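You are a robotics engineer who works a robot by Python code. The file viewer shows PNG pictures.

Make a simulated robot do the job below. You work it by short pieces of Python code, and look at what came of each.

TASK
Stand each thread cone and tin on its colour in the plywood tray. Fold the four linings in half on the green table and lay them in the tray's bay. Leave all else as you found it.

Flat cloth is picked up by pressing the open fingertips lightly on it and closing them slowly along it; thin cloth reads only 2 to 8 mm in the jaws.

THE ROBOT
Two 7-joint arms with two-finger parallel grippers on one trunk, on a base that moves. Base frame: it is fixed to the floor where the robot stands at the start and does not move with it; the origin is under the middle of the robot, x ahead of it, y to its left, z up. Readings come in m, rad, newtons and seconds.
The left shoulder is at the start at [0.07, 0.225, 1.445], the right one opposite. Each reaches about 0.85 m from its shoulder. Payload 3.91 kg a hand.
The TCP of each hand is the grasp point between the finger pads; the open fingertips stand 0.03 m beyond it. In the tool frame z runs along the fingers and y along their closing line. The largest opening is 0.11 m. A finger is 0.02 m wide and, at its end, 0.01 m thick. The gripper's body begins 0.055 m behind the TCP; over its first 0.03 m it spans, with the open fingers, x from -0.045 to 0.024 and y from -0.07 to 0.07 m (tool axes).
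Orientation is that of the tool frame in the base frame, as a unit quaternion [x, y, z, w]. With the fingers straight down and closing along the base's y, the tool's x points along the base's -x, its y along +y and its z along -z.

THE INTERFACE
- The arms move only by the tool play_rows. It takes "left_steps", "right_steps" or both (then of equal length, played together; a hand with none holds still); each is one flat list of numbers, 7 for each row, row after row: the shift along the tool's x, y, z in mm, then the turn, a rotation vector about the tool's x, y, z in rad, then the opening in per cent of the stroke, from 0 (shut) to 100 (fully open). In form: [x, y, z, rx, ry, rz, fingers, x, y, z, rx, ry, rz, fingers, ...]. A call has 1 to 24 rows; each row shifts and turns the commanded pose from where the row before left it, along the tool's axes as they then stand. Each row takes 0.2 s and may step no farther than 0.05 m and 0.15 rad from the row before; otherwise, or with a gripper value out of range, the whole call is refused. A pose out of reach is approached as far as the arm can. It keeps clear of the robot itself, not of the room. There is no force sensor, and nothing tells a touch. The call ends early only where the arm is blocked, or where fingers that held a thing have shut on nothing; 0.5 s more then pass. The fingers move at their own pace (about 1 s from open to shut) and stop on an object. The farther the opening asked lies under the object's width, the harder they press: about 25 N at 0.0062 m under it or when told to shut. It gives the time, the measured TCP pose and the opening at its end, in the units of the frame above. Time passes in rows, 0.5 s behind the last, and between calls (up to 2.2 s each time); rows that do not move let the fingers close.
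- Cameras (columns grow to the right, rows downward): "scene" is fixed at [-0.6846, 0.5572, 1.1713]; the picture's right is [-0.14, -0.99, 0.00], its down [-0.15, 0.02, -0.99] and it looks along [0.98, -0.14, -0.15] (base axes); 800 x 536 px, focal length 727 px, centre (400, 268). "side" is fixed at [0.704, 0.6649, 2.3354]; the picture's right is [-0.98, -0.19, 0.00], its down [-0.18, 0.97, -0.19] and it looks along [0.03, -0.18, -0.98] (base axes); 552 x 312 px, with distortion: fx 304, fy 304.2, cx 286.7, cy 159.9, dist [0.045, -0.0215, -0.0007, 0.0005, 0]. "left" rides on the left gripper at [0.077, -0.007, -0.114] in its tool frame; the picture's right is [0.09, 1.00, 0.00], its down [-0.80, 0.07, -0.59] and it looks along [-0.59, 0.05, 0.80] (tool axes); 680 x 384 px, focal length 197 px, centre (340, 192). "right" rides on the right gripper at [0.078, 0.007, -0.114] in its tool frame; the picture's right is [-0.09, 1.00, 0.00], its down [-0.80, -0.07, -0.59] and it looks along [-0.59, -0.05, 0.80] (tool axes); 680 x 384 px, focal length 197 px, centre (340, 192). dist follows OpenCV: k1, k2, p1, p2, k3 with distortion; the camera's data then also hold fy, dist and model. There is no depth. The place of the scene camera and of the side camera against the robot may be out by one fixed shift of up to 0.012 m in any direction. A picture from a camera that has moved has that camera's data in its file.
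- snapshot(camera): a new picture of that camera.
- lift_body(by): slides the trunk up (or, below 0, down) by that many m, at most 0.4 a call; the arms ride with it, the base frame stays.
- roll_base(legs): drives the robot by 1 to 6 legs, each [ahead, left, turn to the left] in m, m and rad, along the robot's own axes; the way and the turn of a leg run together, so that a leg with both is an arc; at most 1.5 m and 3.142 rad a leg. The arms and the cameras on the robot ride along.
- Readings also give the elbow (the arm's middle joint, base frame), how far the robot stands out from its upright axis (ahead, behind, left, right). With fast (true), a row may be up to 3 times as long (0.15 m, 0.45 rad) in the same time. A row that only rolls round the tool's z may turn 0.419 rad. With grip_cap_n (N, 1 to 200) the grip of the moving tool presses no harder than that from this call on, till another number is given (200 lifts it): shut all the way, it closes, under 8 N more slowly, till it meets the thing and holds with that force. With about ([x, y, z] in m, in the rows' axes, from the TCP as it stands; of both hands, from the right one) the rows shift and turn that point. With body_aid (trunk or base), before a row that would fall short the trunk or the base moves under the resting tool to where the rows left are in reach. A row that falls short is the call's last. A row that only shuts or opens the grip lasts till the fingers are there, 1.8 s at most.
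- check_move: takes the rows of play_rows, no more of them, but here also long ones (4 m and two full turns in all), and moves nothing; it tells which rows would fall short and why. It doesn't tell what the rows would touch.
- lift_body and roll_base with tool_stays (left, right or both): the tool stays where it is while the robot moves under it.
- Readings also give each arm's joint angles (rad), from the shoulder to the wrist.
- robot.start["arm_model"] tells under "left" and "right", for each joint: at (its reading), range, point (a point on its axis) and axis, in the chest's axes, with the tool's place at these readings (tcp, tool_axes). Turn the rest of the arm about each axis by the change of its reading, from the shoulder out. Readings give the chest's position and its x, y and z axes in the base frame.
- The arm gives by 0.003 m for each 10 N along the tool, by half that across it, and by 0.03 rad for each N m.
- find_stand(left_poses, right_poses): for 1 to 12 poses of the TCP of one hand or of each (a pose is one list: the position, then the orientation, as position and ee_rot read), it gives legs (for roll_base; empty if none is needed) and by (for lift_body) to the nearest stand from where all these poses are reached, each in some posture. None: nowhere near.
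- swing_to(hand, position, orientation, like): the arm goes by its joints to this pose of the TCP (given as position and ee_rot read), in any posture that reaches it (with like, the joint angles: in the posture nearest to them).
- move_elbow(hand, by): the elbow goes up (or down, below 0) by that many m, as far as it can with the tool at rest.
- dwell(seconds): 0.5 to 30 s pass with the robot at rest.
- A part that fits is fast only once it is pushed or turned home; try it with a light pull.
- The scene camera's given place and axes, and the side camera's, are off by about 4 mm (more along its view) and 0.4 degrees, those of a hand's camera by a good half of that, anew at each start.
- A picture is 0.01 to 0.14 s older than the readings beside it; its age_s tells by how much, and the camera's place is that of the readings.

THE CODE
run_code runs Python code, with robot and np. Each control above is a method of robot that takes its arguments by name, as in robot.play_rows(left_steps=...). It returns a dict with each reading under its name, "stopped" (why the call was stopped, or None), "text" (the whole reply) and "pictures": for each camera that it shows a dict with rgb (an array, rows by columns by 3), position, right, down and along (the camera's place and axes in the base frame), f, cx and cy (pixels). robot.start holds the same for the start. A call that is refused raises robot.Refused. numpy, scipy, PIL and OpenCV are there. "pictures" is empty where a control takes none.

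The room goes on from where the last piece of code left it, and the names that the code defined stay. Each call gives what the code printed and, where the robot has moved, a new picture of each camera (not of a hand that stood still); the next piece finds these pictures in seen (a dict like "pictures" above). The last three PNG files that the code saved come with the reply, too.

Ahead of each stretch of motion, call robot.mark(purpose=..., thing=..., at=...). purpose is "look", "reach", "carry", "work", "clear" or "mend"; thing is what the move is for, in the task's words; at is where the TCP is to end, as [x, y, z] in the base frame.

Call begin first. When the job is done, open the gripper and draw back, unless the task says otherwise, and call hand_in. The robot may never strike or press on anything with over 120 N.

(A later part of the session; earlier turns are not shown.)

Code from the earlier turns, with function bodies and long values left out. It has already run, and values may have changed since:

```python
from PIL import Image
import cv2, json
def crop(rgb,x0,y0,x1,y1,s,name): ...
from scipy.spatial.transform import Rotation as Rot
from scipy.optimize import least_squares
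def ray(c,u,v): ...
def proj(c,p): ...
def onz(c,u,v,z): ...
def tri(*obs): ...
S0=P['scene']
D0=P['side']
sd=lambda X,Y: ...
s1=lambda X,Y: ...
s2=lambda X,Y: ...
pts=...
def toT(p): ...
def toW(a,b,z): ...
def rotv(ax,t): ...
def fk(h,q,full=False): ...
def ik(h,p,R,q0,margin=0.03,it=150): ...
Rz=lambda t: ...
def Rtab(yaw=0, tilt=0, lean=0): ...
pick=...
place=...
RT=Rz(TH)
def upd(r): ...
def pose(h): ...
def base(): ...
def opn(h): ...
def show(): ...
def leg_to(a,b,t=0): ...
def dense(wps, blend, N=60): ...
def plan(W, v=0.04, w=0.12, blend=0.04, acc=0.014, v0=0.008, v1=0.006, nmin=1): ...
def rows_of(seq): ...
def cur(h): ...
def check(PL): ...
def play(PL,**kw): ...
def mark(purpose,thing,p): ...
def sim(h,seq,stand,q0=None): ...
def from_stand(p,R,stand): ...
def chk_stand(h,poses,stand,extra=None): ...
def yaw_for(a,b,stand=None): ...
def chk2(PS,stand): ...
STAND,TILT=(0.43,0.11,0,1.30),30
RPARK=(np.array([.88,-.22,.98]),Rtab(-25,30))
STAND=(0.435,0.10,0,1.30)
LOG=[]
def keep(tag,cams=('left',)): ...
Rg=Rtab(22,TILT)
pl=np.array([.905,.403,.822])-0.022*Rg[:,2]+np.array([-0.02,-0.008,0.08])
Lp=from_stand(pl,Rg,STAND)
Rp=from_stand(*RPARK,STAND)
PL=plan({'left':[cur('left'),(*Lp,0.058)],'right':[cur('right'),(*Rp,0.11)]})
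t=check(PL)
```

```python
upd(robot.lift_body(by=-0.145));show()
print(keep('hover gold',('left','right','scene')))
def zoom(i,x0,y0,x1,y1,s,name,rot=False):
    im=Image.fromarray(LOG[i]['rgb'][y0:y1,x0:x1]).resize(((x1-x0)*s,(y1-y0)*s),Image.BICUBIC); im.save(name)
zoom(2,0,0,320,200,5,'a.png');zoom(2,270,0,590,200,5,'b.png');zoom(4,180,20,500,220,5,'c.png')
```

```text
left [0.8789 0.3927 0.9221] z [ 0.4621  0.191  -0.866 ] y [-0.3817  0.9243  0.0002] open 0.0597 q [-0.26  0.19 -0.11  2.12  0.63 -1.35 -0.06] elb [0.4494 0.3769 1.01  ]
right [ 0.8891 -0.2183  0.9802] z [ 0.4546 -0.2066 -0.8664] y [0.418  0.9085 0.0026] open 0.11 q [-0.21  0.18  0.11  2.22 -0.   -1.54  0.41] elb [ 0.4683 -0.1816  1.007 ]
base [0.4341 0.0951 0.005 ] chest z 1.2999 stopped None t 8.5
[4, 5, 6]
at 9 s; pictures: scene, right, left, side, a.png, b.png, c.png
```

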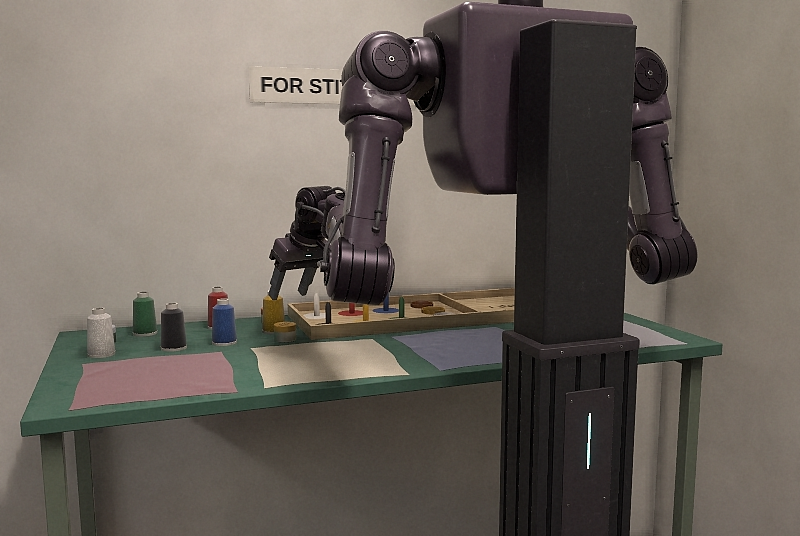

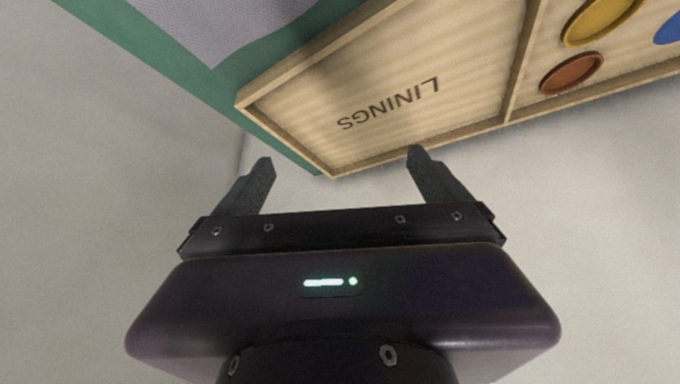

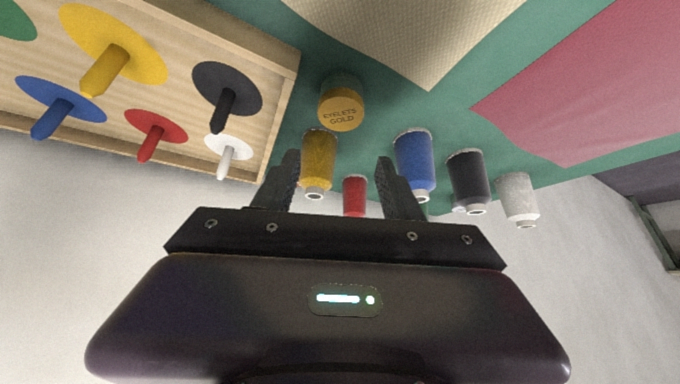

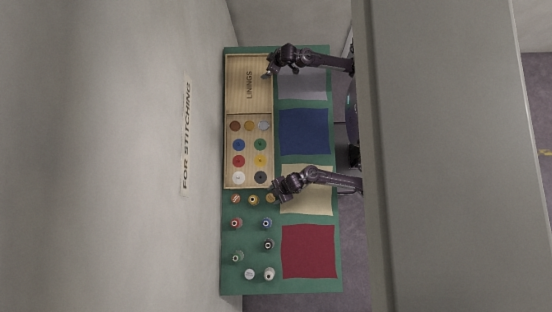

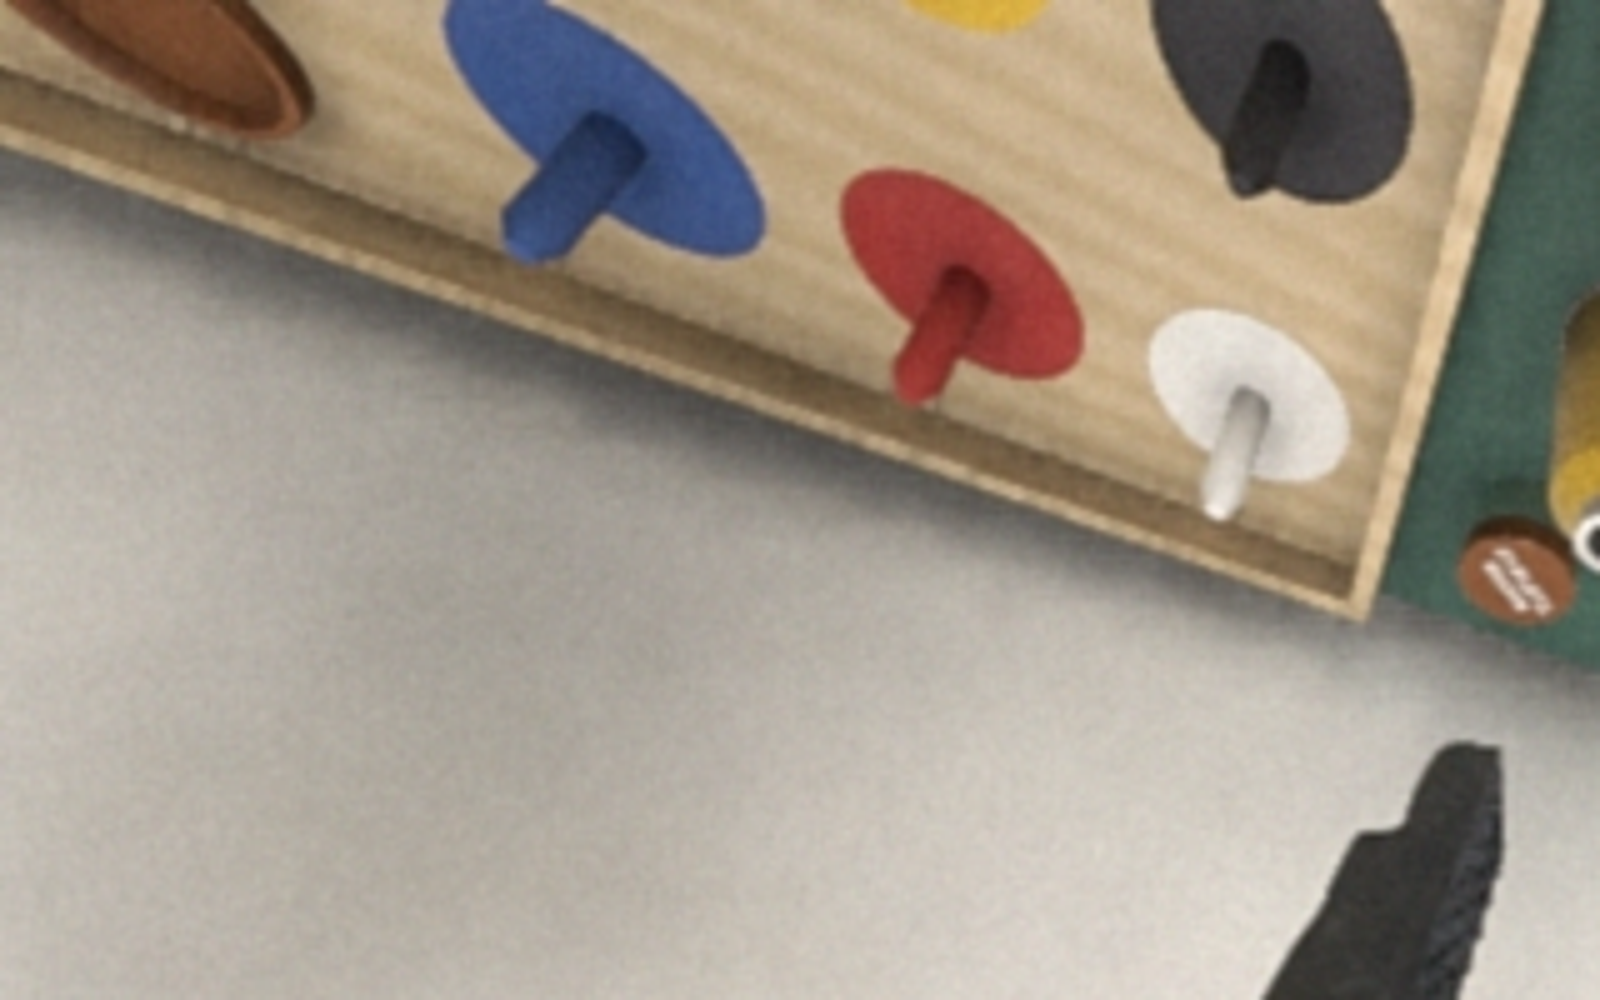

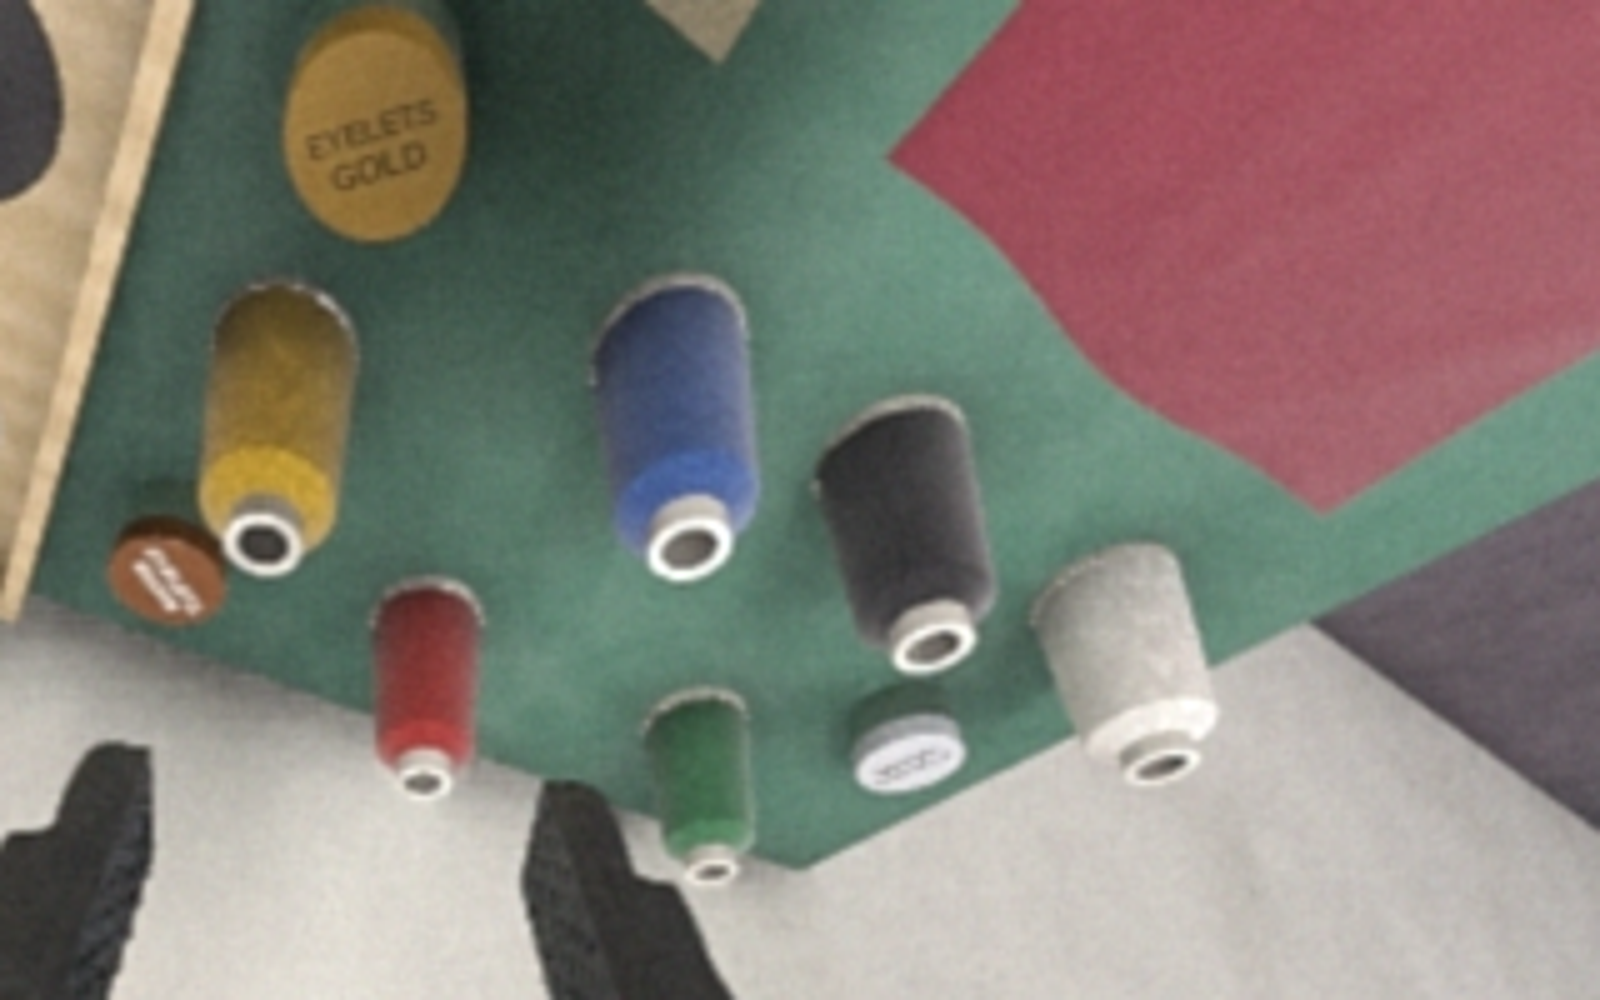

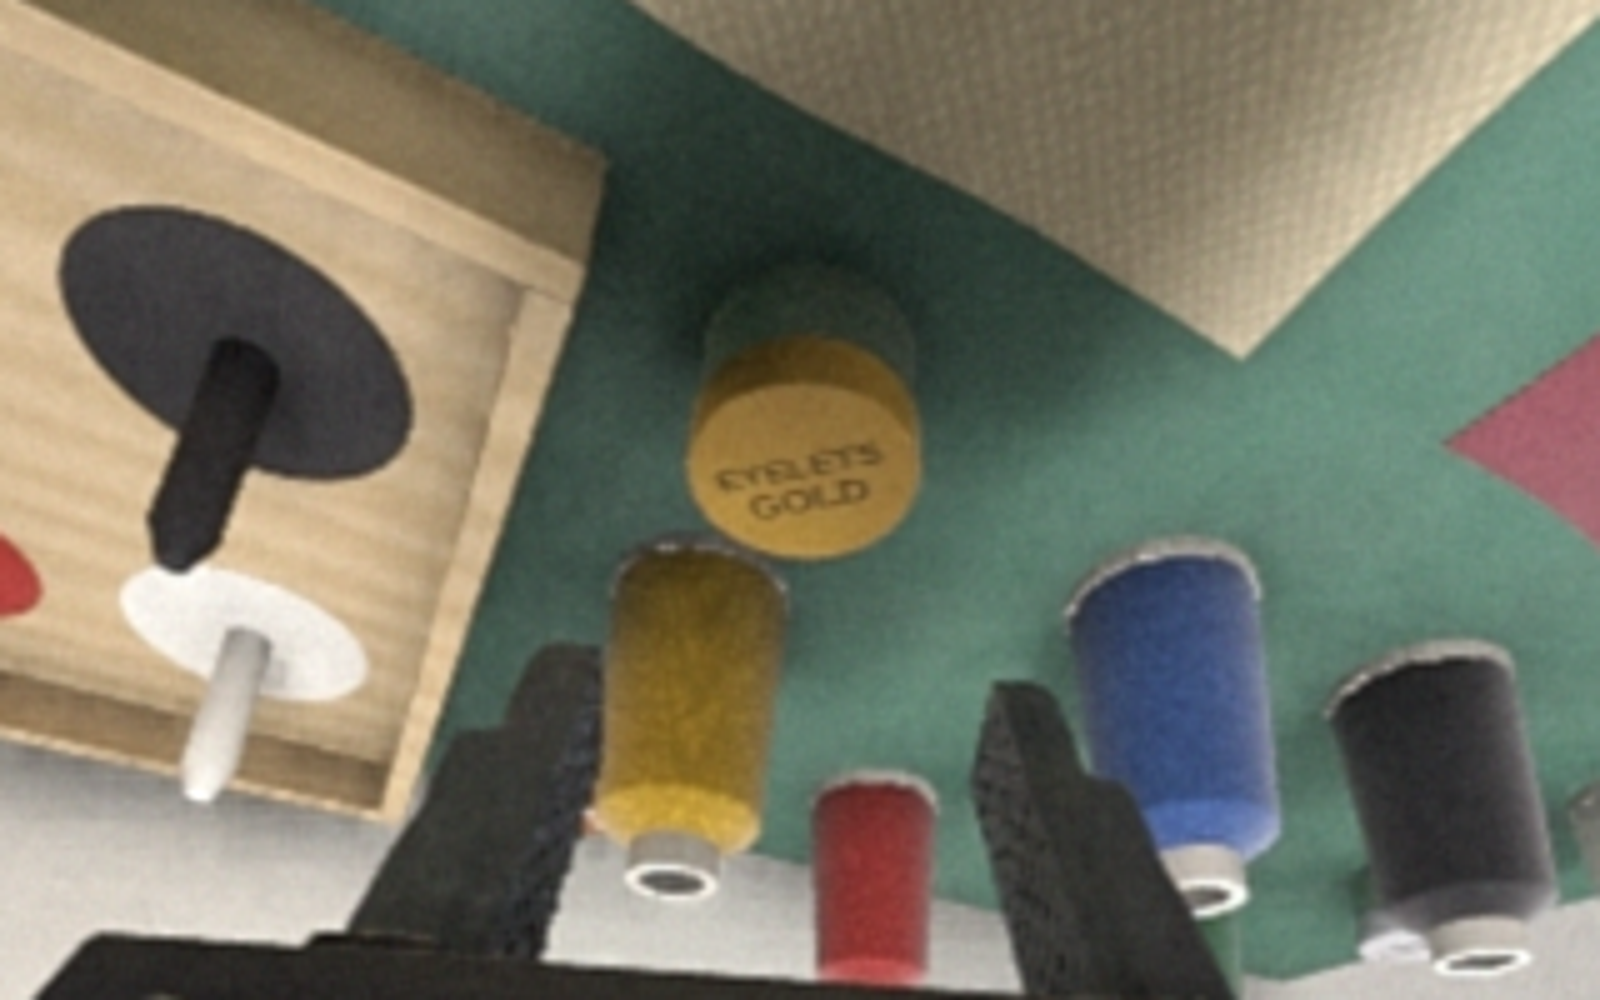

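```python
CAL={k:np.zeros(6) for k in('left','right','scene','side')}
def camT(pic,cal=None):
    # corrected camera, in the table frame
    d=(cal or CAL)[pic['cam']];M=RT.T@np.array([pic['right'],pic['down'],pic['along']]).T
    U,_,Vt=np.linalg.svd(M);M=U@Vt
    c={k:pic[k] for k in('f','cx','cy','fy','dist') if k in pic}
    c['position']=RT.T@np.array(pic['position'])+M@d[:3];M=M@Rot.from_rotvec(d[3:]).as_matrix()
    c['right'],c['down'],c['along']=M.T;return c
LOG.append(dict(S0,cam='scene',tag='start'));iS=len(LOG)-1
LOG.append(dict(D0,cam='side',tag='start'));iD=len(LOG)-1
OBS=[]
for k,v in pts.items():
    for c,u,w in v: OBS.append((k,iS if c is S0 else iD,u,w,0.6))
fa=lambda X,Y:(2,X/5,Y/5);fb=lambda X,Y:(2,270+X/5,Y/5);fc=lambda X,Y:(4,180+X/5,20+Y/5)
for k,o in [('cream FL',fb(721,64)),('red FR',fb(888,158)),('red FL',fb(1322,517)),('yel top',fb(264,543)),('blue top',fb(690,547)),('black top',fb(934,648)),('white top',fb(1162,765)),('red top',fb(425,782)),('green top',fb(712,872)),('tray FL',fa(1366,622)),
  ('cream FL',fc(1243,360)),('red FR',fc(1445,443)),('yel top',fc(672,881)),('black top',fc(1482,961)),('tray NL',fc(585,271))]:
    OBS.append((k,*o,0.4))
zoom(0,0,90,340,250,5,'a.png');zoom(0,340,90,680,300,5,'b.png');zoom(5,170,0,510,200,5,'c.png')
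def tool_proj(i,pt,cal=None):
    p,R=LOG[i]['pose'];return proj(camT(LOG[i],cal),p+R@np.array(pt))
for y in(-0.0298,0.0298):
    for x in(0.01,-0.01): print(x,y,(tool_proj(2,[x,y,0.03])-[270,0])*5)
```

```text
0.01 -0.0298 [163.8858 746.0731]
-0.01 -0.0298 [166.5132 855.8443]
0.01 0.0298 [536.8984 777.0025]
-0.01 0.0298 [513.5937 882.5954]
at 9 s; pictures: a.png, b.png, c.png
```

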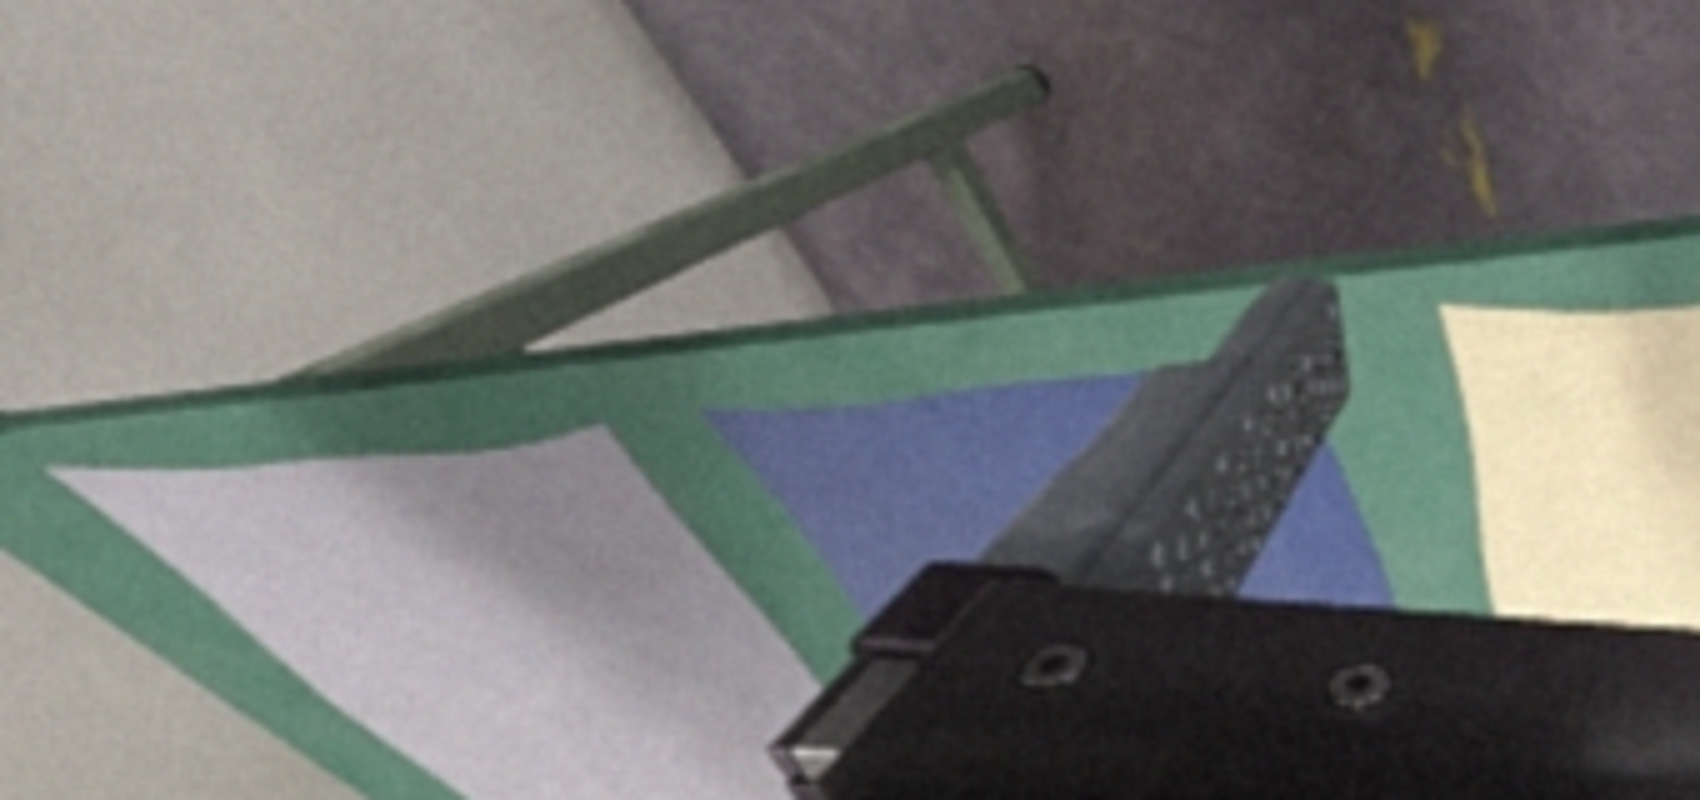

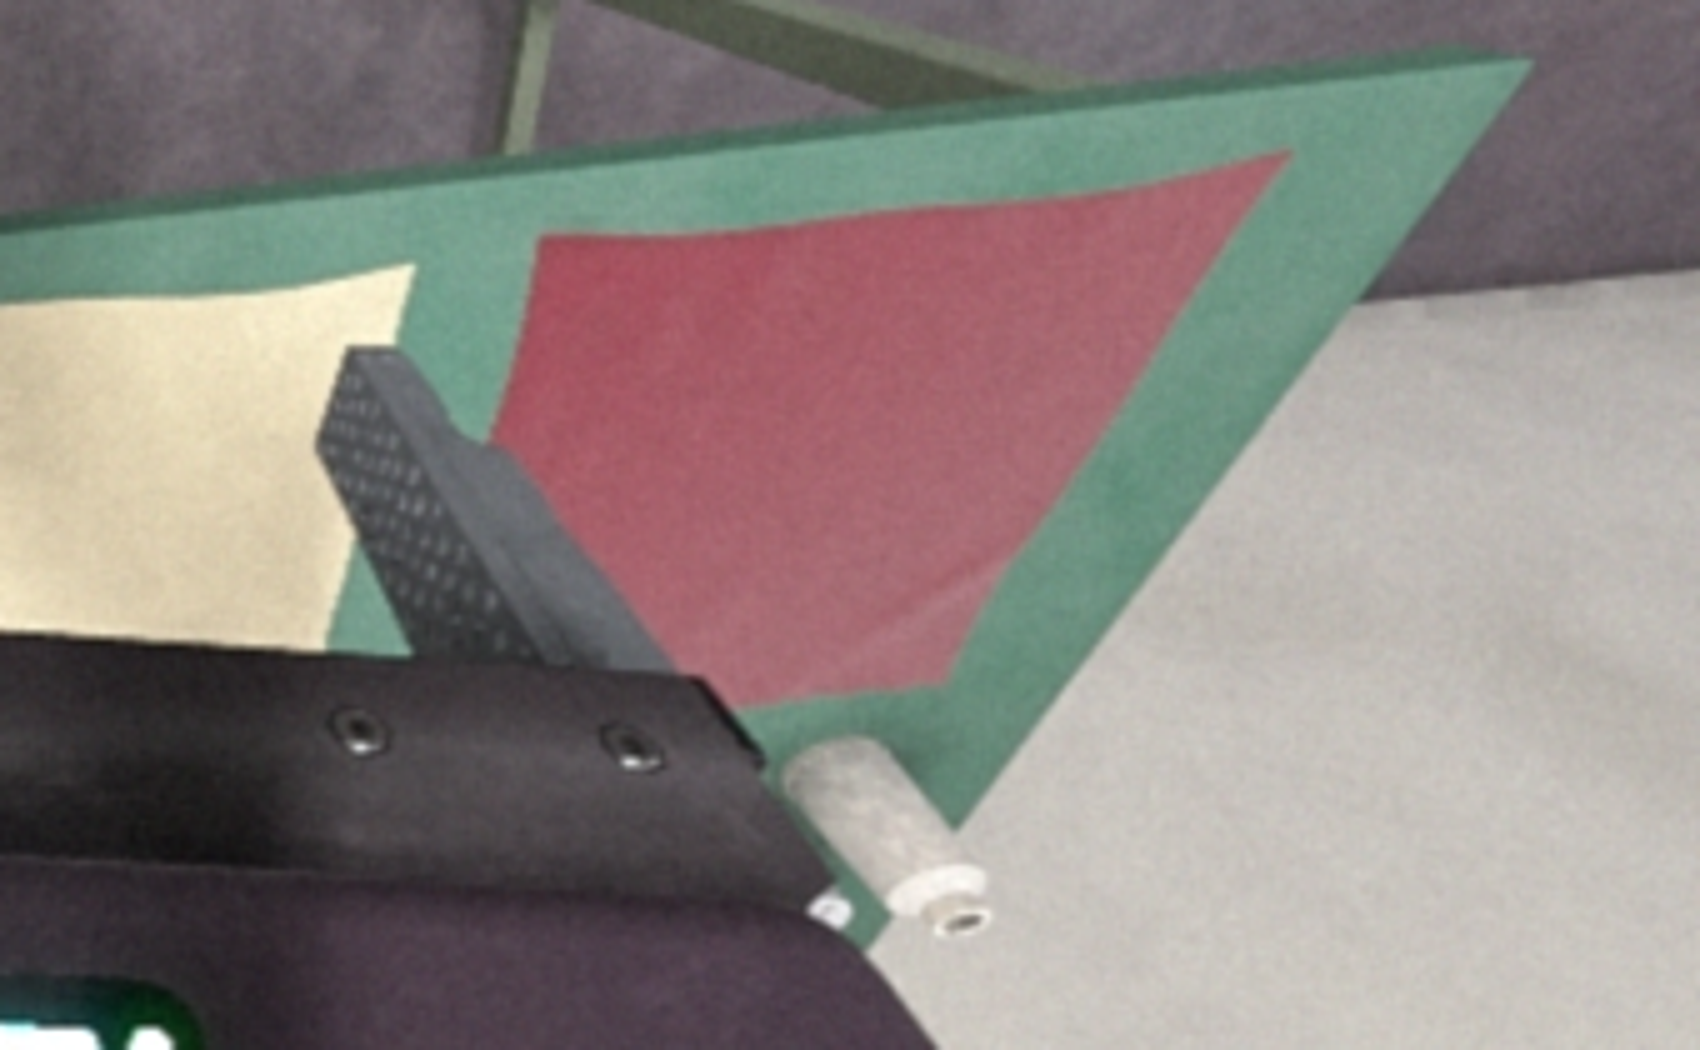

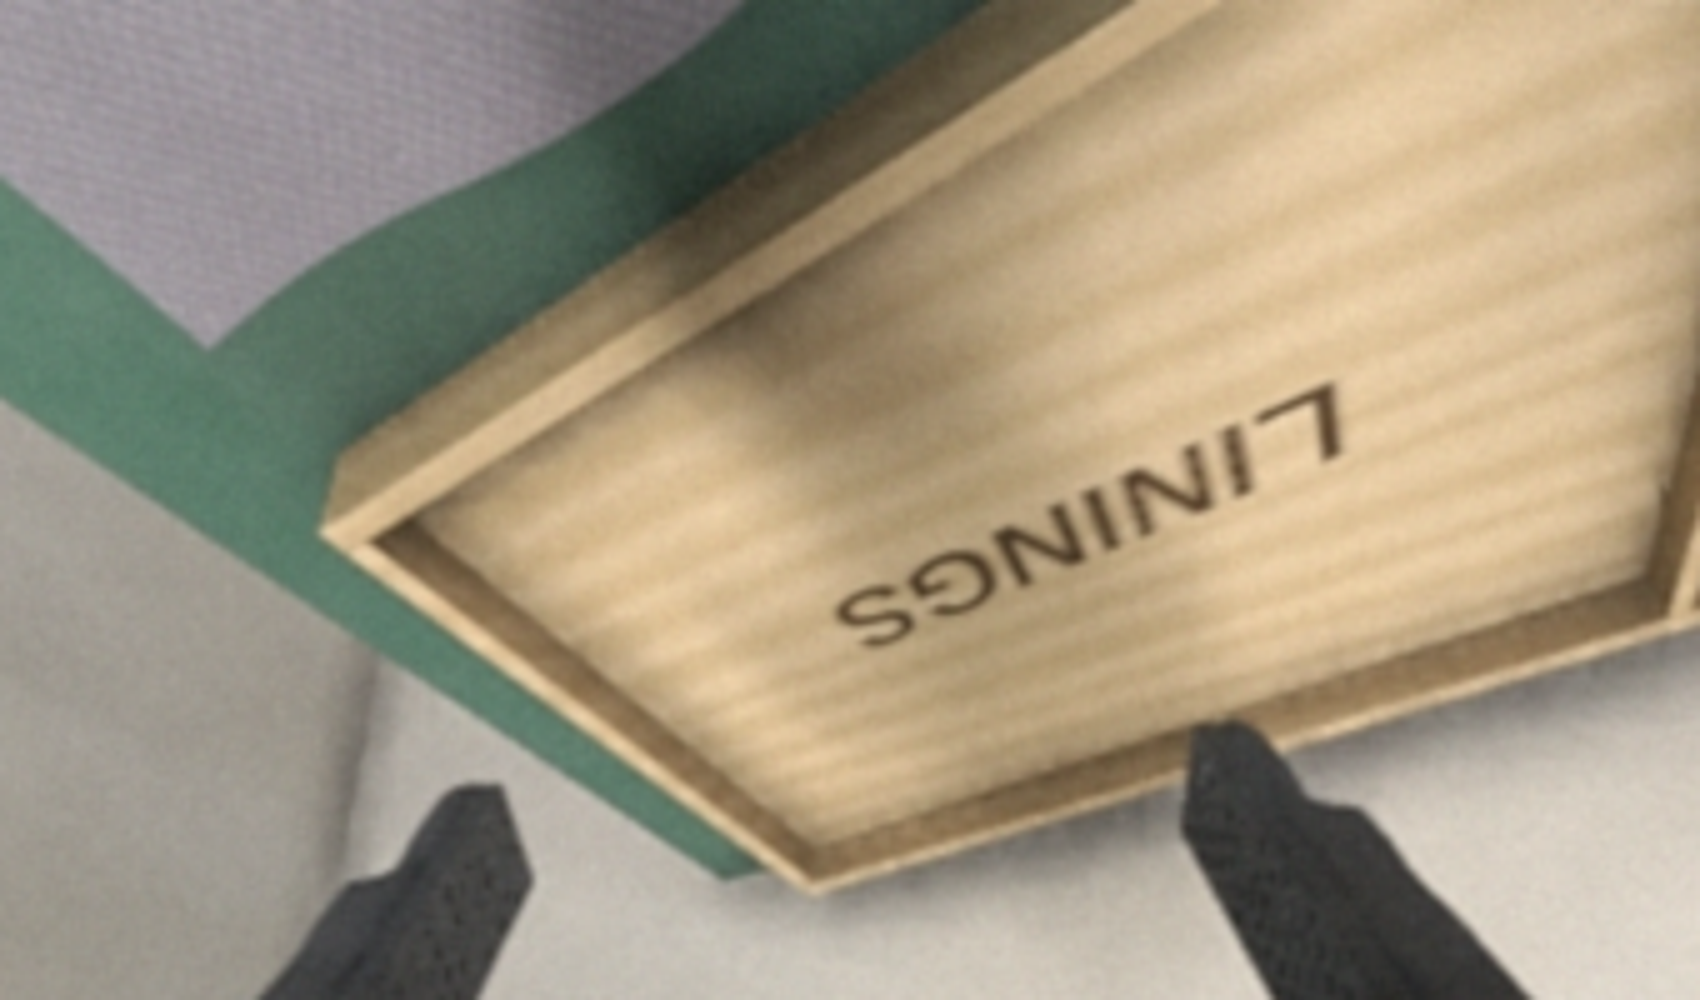

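```python
from scipy.ndimage import map_coordinates, gaussian_filter
fa=lambda X,Y:(0,X/5,90+Y/5);fb=lambda X,Y:(0,340+X/5,90+Y/5);fc=lambda X,Y:(5,170+X/5,Y/5);f2=lambda X,Y:(2,270+X/5,Y/5)
for k,o in [('grey NR',fa(45,467)),('grey NL',fa(606,426)),('blue NR',fa(702,410)),('cream NR',fa(1441,304)),('cream NL',fb(416,262)),('red NR',fb(539,237)),('red NL',fb(1295,148)),('tab FL',fb(1535,60)),('red FL',fb(946,685)),('white top',fb(963,920)),('grey FR',fc(208,350)),('tray NR',fc(319,530)),('tray FR',fc(815,896))]:
    OBS.append((k,*o,0.4))
FING=[(1,-1,*fa(1336,281)),(-1,-1,*fa(1350,390)),(1,1,*fb(347,346)),(-1,1,*fb(317,445)),(1,-1,*f2(151,746)),(1,1,*f2(544,782)),(-1,1,*f2(521,880)),
      (1,-1,*fc(499,785)),(-1,-1,*fc(534,878)),(1,1,*fc(1193,724)),(-1,1,*fc(1182,830))]
PT={k:toT(tri(*v)[0]) for k,v in pts.items()}
CIRC={}  # name -> [a,b], class
CLS={'disc':[0.031,0.806],'lid':[0.022,0.834],'ring':[0.027,0.813]}
for k in('white','black','red','yellow','blue','green'): CIRC['disc '+k]=[np.array(place[k]),'disc']
for k in('gold','brown','silver'): CIRC['lid '+k]=[np.array(pick[k]),'lid']
EDG=[]
def circ3(c,r,z,t): return np.stack([c[0]+r*np.cos(t),c[1]+r*np.sin(t),z+0*t],1)
def edges(i,c,r,z,search=3.0,n=72,thr=6,sign=0):
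    pic=LOG[i];cam=camT(pic);t=np.linspace(0,2*np.pi,n,endpoint=False)
    if 'blur' not in pic: pic['blur']=gaussian_filter(pic['rgb'].astype(float),(0.6,0.6,0))
    if ((circ3(c,r,z,t)-cam['position'])@cam['along']).min()<0.03: return np.zeros((0,2))
    U=proj(cam,circ3(c,r,z,t));T=np.roll(U,-1,0)-np.roll(U,1,0);Nn=np.stack([T[:,1],-T[:,0]],1);Nn/=np.linalg.norm(Nn,axis=1)[:,None]
    if ((U-U.mean(0))*Nn).sum()<0:Nn=-Nn
    s=np.arange(-search-0.5,search+0.51,0.25);out=[];H,W=pic['rgb'].shape[:2]
    for u,nn in zip(U,Nn):
        q=u+s[:,None]*nn
        if q[:,0].min()<1 or q[:,1].min()<1 or q[:,0].max()>W-1 or q[:,1].max()>H-1: continue
        pr=np.stack([map_coordinates(pic['blur'][...,j],[q[:,1]-.5,q[:,0]-.5],order=1) for j in range(3)],1)
        d=pr[4:]-pr[:-4];g=np.linalg.norm(d,axis=1) if sign==0 else sign*d.mean(1)*1.7;j=g.argmax()
        if g[j]<thr or j==0 or j==len(g)-1: continue
        lo,hi=max(0,j-3),min(len(g),j+4);w=np.maximum(g[lo:hi]-0.6*g[j],0);out.append(u+nn*(s[2:-2][lo:hi]@w/w.sum()))
    return np.array(out).reshape(-1,2)
def rays(c,U):
    if 'dist' in c:
        K=np.array([[c['f'],0,c['cx']],[0,c['fy'],c['cy']],[0,0,1.]]);xy=cv2.undistortPoints(U[:,None].astype(float),K,np.array(c['dist'],float))[:,0]
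    else: xy=(U-[c['cx'],c['cy']])/c['f']
    return xy[:,:1]*c['right']+xy[:,1:]*c['down']+c['along']
def circ_res(cam,U,c,r,z):
    def F(U):
        d=rays(cam,U);q=cam['position']+d*((z-cam['position'][2])/d[:,2:]);return np.linalg.norm(q[:,:2]-c,axis=1)-r
    f=F(U);g=np.hypot(F(U+[.2,0])-f,F(U+[0,.2])-f)/.2;return f/g
PAD=[0.0015,0.01,0.03]
SIG={'left':[.0022]*3+[.004]*3,'right':[.0022]*3+[.004]*3,'scene':[.008]*3+[.007]*3,'side':[.008]*3+[.007]*3}
def bundle(verbose=True):
    cn=list(CAL);pn=list(PT);kn=list(CIRC);ln=list(CLS)
    x0=np.r_[np.ravel([CAL[k] for k in cn]),np.ravel([PT[k] for k in pn]),np.ravel([CIRC[k][0] for k in kn]),np.ravel([CLS[k] for k in ln]),PAD]
    def un(x):
        i=0;cal={k:x[6*j:6*j+6] for j,k in enumerate(cn)};i=24
        pt={k:x[i+3*j:i+3*j+3] for j,k in enumerate(pn)};i+=3*len(pn)
        ci={k:x[i+2*j:i+2*j+2] for j,k in enumerate(kn)};i+=2*len(kn)
        cl={k:x[i+2*j:i+2*j+2] for j,k in enumerate(ln)};return cal,pt,ci,cl,x[-3:]
    ids=sorted({o[1] for o in OBS}|{e[1] for e in EDG}|{f[2] for f in FING})
    def f(x,parts=False):
        cal,pt,ci,cl,pad=un(x);C={i:camT(LOG[i],cal) for i in ids}
        r1=[(proj(C[i],pt[k])-[u,v])/s for k,i,u,v,s in OBS]
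        r2=[(proj(C[i],LOG[i]['pose'][0]+LOG[i]['pose'][1]@[sx*pad[1],sy*(LOG[i]['open']/2+pad[0]),pad[2]])-[u,v])/0.4 for sx,sy,i,u,v in FING]
        r3=[circ_res(C[i],U,ci[k],*cl[CIRC[k][1]])/0.8 for k,i,U in EDG]
        r4=[cal[k]/SIG[k] for k in cn]+[(pad-[0.001,0.0097,0.0297])/[0.002,0.0006,0.0005]]+[(ci[k]-CIRC[k][0])/0.05 for k in kn]+[(cl[k]-CLS[k])/0.02 for k in ln]
        if parts: return r1,r2,r3
        return np.concatenate(r1+r2+r3+r4)
    s=least_squares(f,x0,loss='soft_l1',x_scale=0.001,max_nfev=25);cal,pt,ci,cl,pad=un(s.x)
    CAL.update(cal);PT.update(pt);CLS.update(cl);PAD[:]=pad
    for k in kn: CIRC[k][0]=ci[k]
    if verbose:
        r1,r2,r3=f(s.x,True)
        for k in cn: print(k,np.round(CAL[k][:3]*1000,1),np.round(np.degrees(CAL[k][3:]),2))
        print('pt rms',np.sqrt(np.mean(np.square(r1))),'bad',[(o[0],o[1],np.round(r*o[4],1)) for o,r in zip(OBS,r1) if np.abs(r).max()>2.5]);print('fing',np.round(np.ravel(r2)*.4,1),np.round(pad,4))
        print([(e[0],e[1],len(r),round(float(np.median(np.abs(r)))*.8,2)) for e,r in zip(EDG,r3)]);print(CLS)
        for k in kn: print(k,CIRC[k][0])
bundle()
for k in PT: print(k,PT[k])
```

```text
left [ 0.2 -0.2  2.1] [-0.13  0.19 -0.25]
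right [ 0.2  2.8 -3.4] [-0.15 -0.14  0.09]
scene [12.7 -3.6 -3.5] [-0.16 -0.56 -0.06]
side [ 0.4 -5.8 -0.5] [-0.15  0.05  0.1 ]
pt rms 0.3342693139730034 bad []
fing [ 0.2  0.8  0.2  0.1  0.5  0.2 -0.1 -0.  -0.5 -0.2 -0.2 -0.5 -0.2 -0.1  0.2 -0.4 -0.4  0.3  0.3  0.2 -0.1 -0.2] [0.0013 0.0093 0.0297]
[]
{'disc': array([0.031, 0.806]), 'lid': array([0.022, 0.834]), 'ring': array([0.027, 0.813])}
disc white [1.067 0.299]
disc black [0.956 0.3  ]
disc red [1.067 0.213]
disc yellow [0.956 0.214]
disc blue [1.067 0.128]
disc green [0.956 0.129]
lid gold [0.905 0.403]
lid brown [1.0765 0.404 ]
lid silver [1.0075 0.757 ]
tab FR [ 0.5693 -0.4246  0.8003]
tab FL [0.5701 0.8521 0.7977]
red NL [0.5905 0.7895 0.8009]
red NR [0.5928 0.5407 0.8003]
red FL [0.8535 0.7878 0.8011]
red FR [0.8533 0.5388 0.7998]
cream NL [0.5969 0.4973 0.8006]
cream NR [0.5837 0.2477 0.8013]
cream FL [0.8595 0.4811 0.8011]
cream FR [0.8443 0.2317 0.8009]
blue NL [0.5913 0.1864 0.8005]
blue NR [ 0.5935 -0.0614  0.8015]
blue FL [0.8485 0.1878 0.8004]
blue FR [ 0.8521 -0.0581  0.8017]
grey NL [ 0.5961 -0.1065  0.8011]
grey NR [ 0.5859 -0.353   0.803 ]
grey FL [ 0.8565 -0.1164  0.802 ]
grey FR [ 0.8477 -0.3666  0.8014]
white top [0.9151 0.7579 0.889 ]
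green top [1.0653 0.6765 0.8895]
black top [0.9163 0.6239 0.8899]
red top [1.0715 0.5203 0.8896]
blue top [0.9247 0.5239 0.8898]
yel top [0.9865 0.4117 0.89  ]
gold tin [0.9047 0.4034 0.8332]
tray NL [0.8855 0.3527 0.8293]
tray FL [1.1339 0.3524 0.8299]
tray NR [ 0.8819 -0.3651  0.8308]
tray FR [ 1.1354 -0.3668  0.8293]
at 9 s; pictures: none, as the robot has not moved
```

```python
def overlay(i,x0,y0,x1,y1,s,name,curves=(),dots=()):
    im=np.array(Image.fromarray(LOG[i]['rgb'][y0:y1,x0:x1]).resize(((x1-x0)*s,(y1-y0)*s),Image.BICUBIC));cam=camT(LOG[i])
    for Pn in curves:
        Pn=np.array(Pn)
        if ((Pn-cam['position'])@cam['along']).min()<0.02: continue
        U=(np.atleast_2d(proj(cam,Pn))-[x0,y0])*s-0.5
        cv2.polylines(im,[np.round(U*16).astype(np.int32)],False,(255,0,255),1,cv2.LINE_AA,4)
    for U in dots:
        for u in (np.array(U).reshape(-1,2)-[x0,y0])*s: cv2.circle(im,(int(u[0]),int(u[1])),2,(0,255,255),-1)
    Image.fromarray(im).save(name)
tt=np.linspace(0,2*np.pi,49)
def add_edges(k,i,search=2.5,**kw):
    global EDG
    EDG=[e for e in EDG if not(e[0]==k and e[1]==i)]
    U=edges(i,CIRC[k][0],*CLS[CIRC[k][1]],search=search,**kw)
    if len(U)>8: EDG.append((k,i,U))
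for it in range(2):
    for k,i in [('disc white',2),('disc red',2),('disc blue',2),('disc black',2),('disc white',4),('disc red',4),('disc blue',4),('disc black',4),('disc yellow',4),('disc green',4),('lid gold',2),('lid gold',4),('lid brown',2),('lid silver',2)]: add_edges(k,i,3.0 if it==0 else 1.5)
    for k in CIRC:
        if k.startswith('disc'): add_edges(k,iD,1.5,n=24)
    bundle(it==1)
cur_=[circ3(CIRC[k][0],*CLS[CIRC[k][1]],tt) for k in CIRC]
overlay(4,0,0,400,200,4,'a.png',cur_,[e[2] for e in EDG if e[1]==4]);overlay(2,0,0,530,200,3,'b.png',cur_,[e[2] for e in EDG if e[1]==2])
rc=[circ3(place[k],0.027,0.812,tt) for k in('gold','brown','silver')]
overlay(5,500,0,680,120,8,'c.png',rc)
```

```text
left [ 0.2 -0.2  2.3] [-0.13  0.2  -0.24]
right [ 0.2  2.8 -3.3] [-0.17 -0.16  0.08]
scene [12.8 -3.4 -4. ] [-0.16 -0.56 -0.05]
side [ 1.5 -6.8 -1.5] [-0.17 -0.01  0.11]
pt rms 0.333202865062064 bad []
fing [ 0.2  0.8  0.2  0.1  0.5  0.2 -0.1 -0.  -0.5 -0.2 -0.2 -0.5 -0.2 -0.1  0.2 -0.4 -0.4  0.3  0.3  0.2 -0.1 -0.2] [0.0012 0.0093 0.0297]
[('disc white', 2, 71, 0.23), ('disc red', 2, 69, 0.09), ('disc blue', 2, 56, 0.1), ('disc black', 2, 40, 0.13), ('disc white', 4, 67, 0.21), ('disc red', 4, 69, 0.11), ('disc blue', 4, 68, 0.12), ('disc black', 4, 68, 0.09), ('disc yellow', 4, 67, 0.12), ('disc green', 4, 22, 0.07), ('lid gold', 2, 68, 0.15), ('lid gold', 4, 71, 0.18), ('lid brown', 2, 57, 0.13), ('lid silver', 2, 72, 0.16), ('disc white', 8, 24, 0.1), ('disc black', 8, 24, 0.11), ('disc red', 8, 24, 0.1), ('disc yellow', 8, 24, 0.14), ('disc blue', 8, 24, 0.14), ('disc green', 8, 24, 0.12)]
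{'disc': array([0.0326, 0.8105]), 'lid': array([0.023, 0.834]), 'ring': array([0.027, 0.813])}
disc white [1.0646 0.2976]
disc black [0.9546 0.2977]
disc red [1.0648 0.2125]
disc yellow [0.9545 0.2127]
disc blue [1.0647 0.1275]
disc green [0.9546 0.1279]
lid gold [0.9039 0.4031]
lid brown [1.0757 0.402 ]
lid silver [1.0078 0.755 ]
at 9 s; pictures: a.png, b.png, c.png
```

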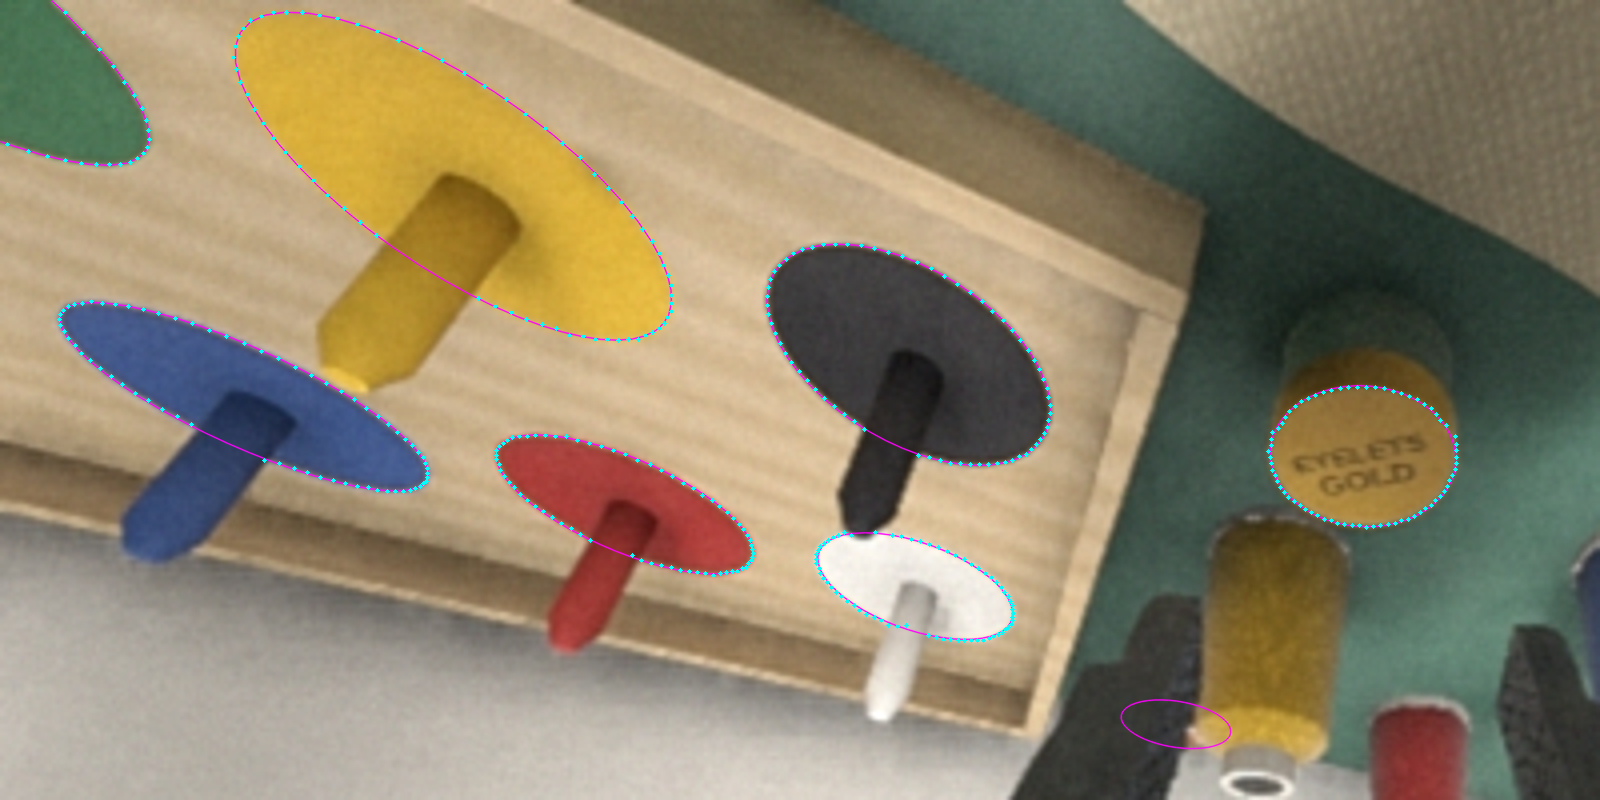

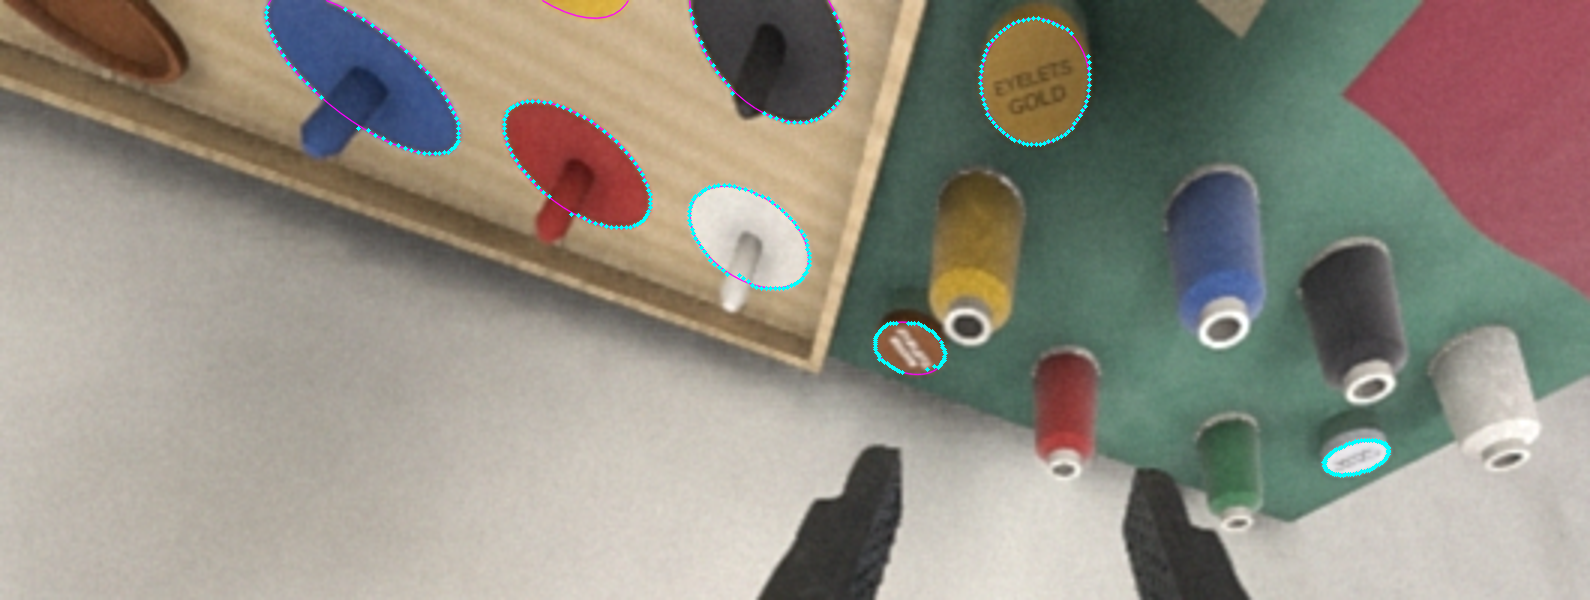

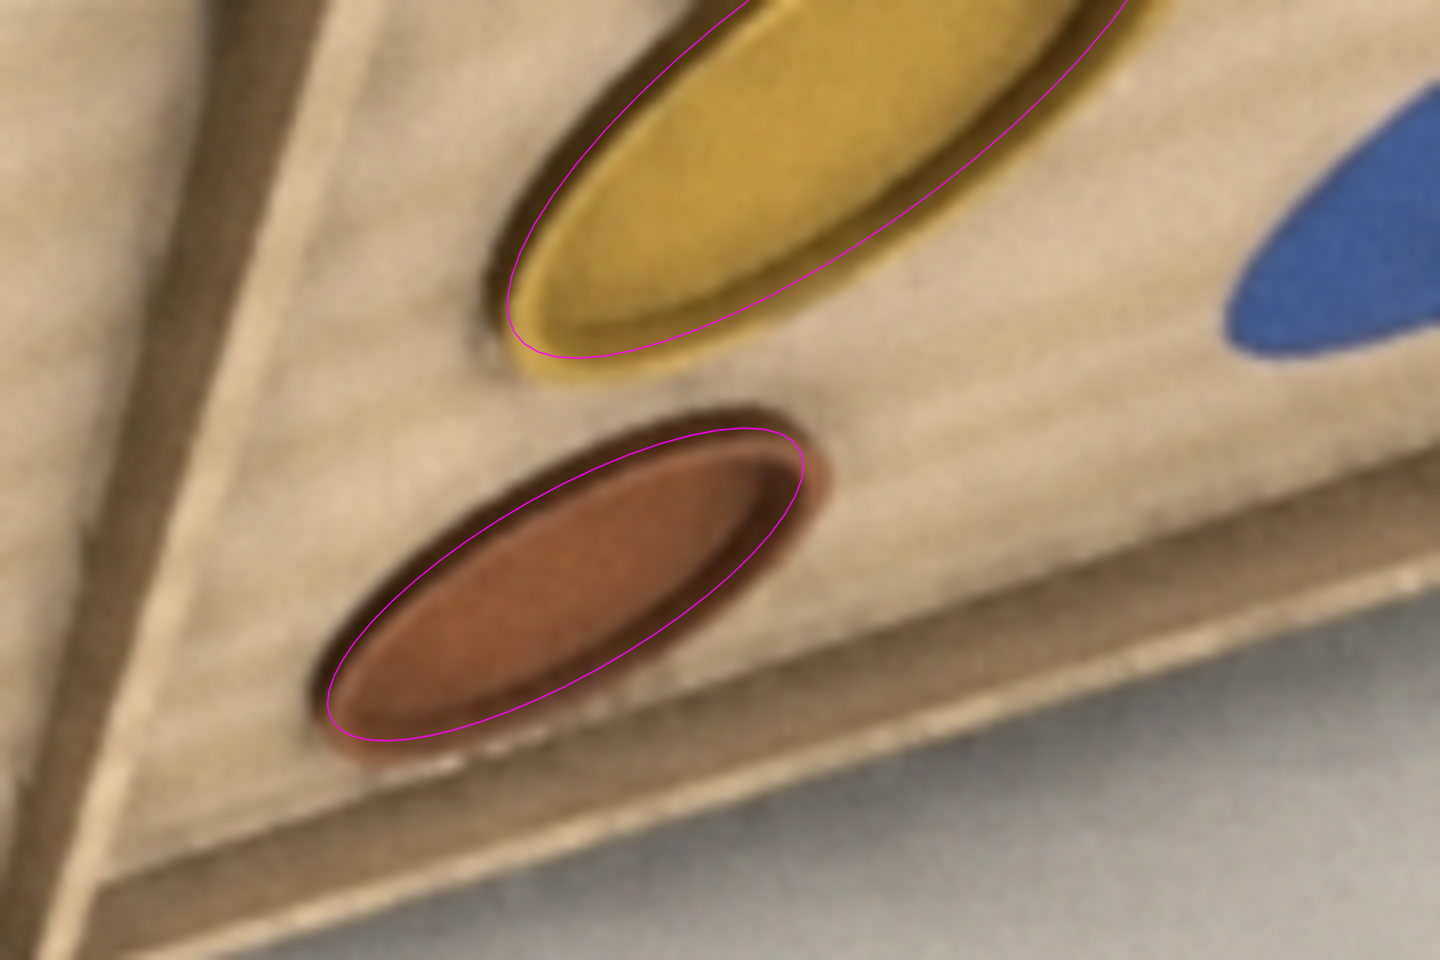

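```python
def on_tool_plane(i,u,v,axis,val):
    p,R=LOG[i]['pose'];o,d=ray(camT(LOG[i]),u,v);o=R.T@(o-p);d=R.T@d;return o+d*(val-o[axis])/d[axis]
for X,Y in((1358,833),(1403,828),(1440,750),(1501,746),(1265,990)): print(on_tool_plane(2,X/5,Y/5,0,0.0093))
CLS['ring']=np.array([0.028,0.816])
for k,c in(('gold',(1.0097,.0276)),('brown',(1.0837,.0276)),('silver',(.9357,.0276))): CIRC['ring '+k]=[np.array(c),'ring']
rc=[circ3(CIRC['ring '+k][0],r,z,tt) for k in('gold','brown','silver') for r,z in((.028,.816),(.028,.810),(.025,.816))]
overlay(5,500,0,680,120,8,'c.png',rc);overlay(2,0,0,100,50,12,'a.png',rc);overlay(iD,220,112,280,138,24,'b.png',rc[::3])
```

```text
[ 0.0093 -0.0443 -0.0003]
[ 0.0093 -0.0391  0.002 ]
[ 0.0093 -0.0394  0.0263]
[ 0.0093 -0.0307  0.0295]
[ 0.0093 -0.0447 -0.0333]
at 9 s; pictures: c.png, a.png, b.png
```

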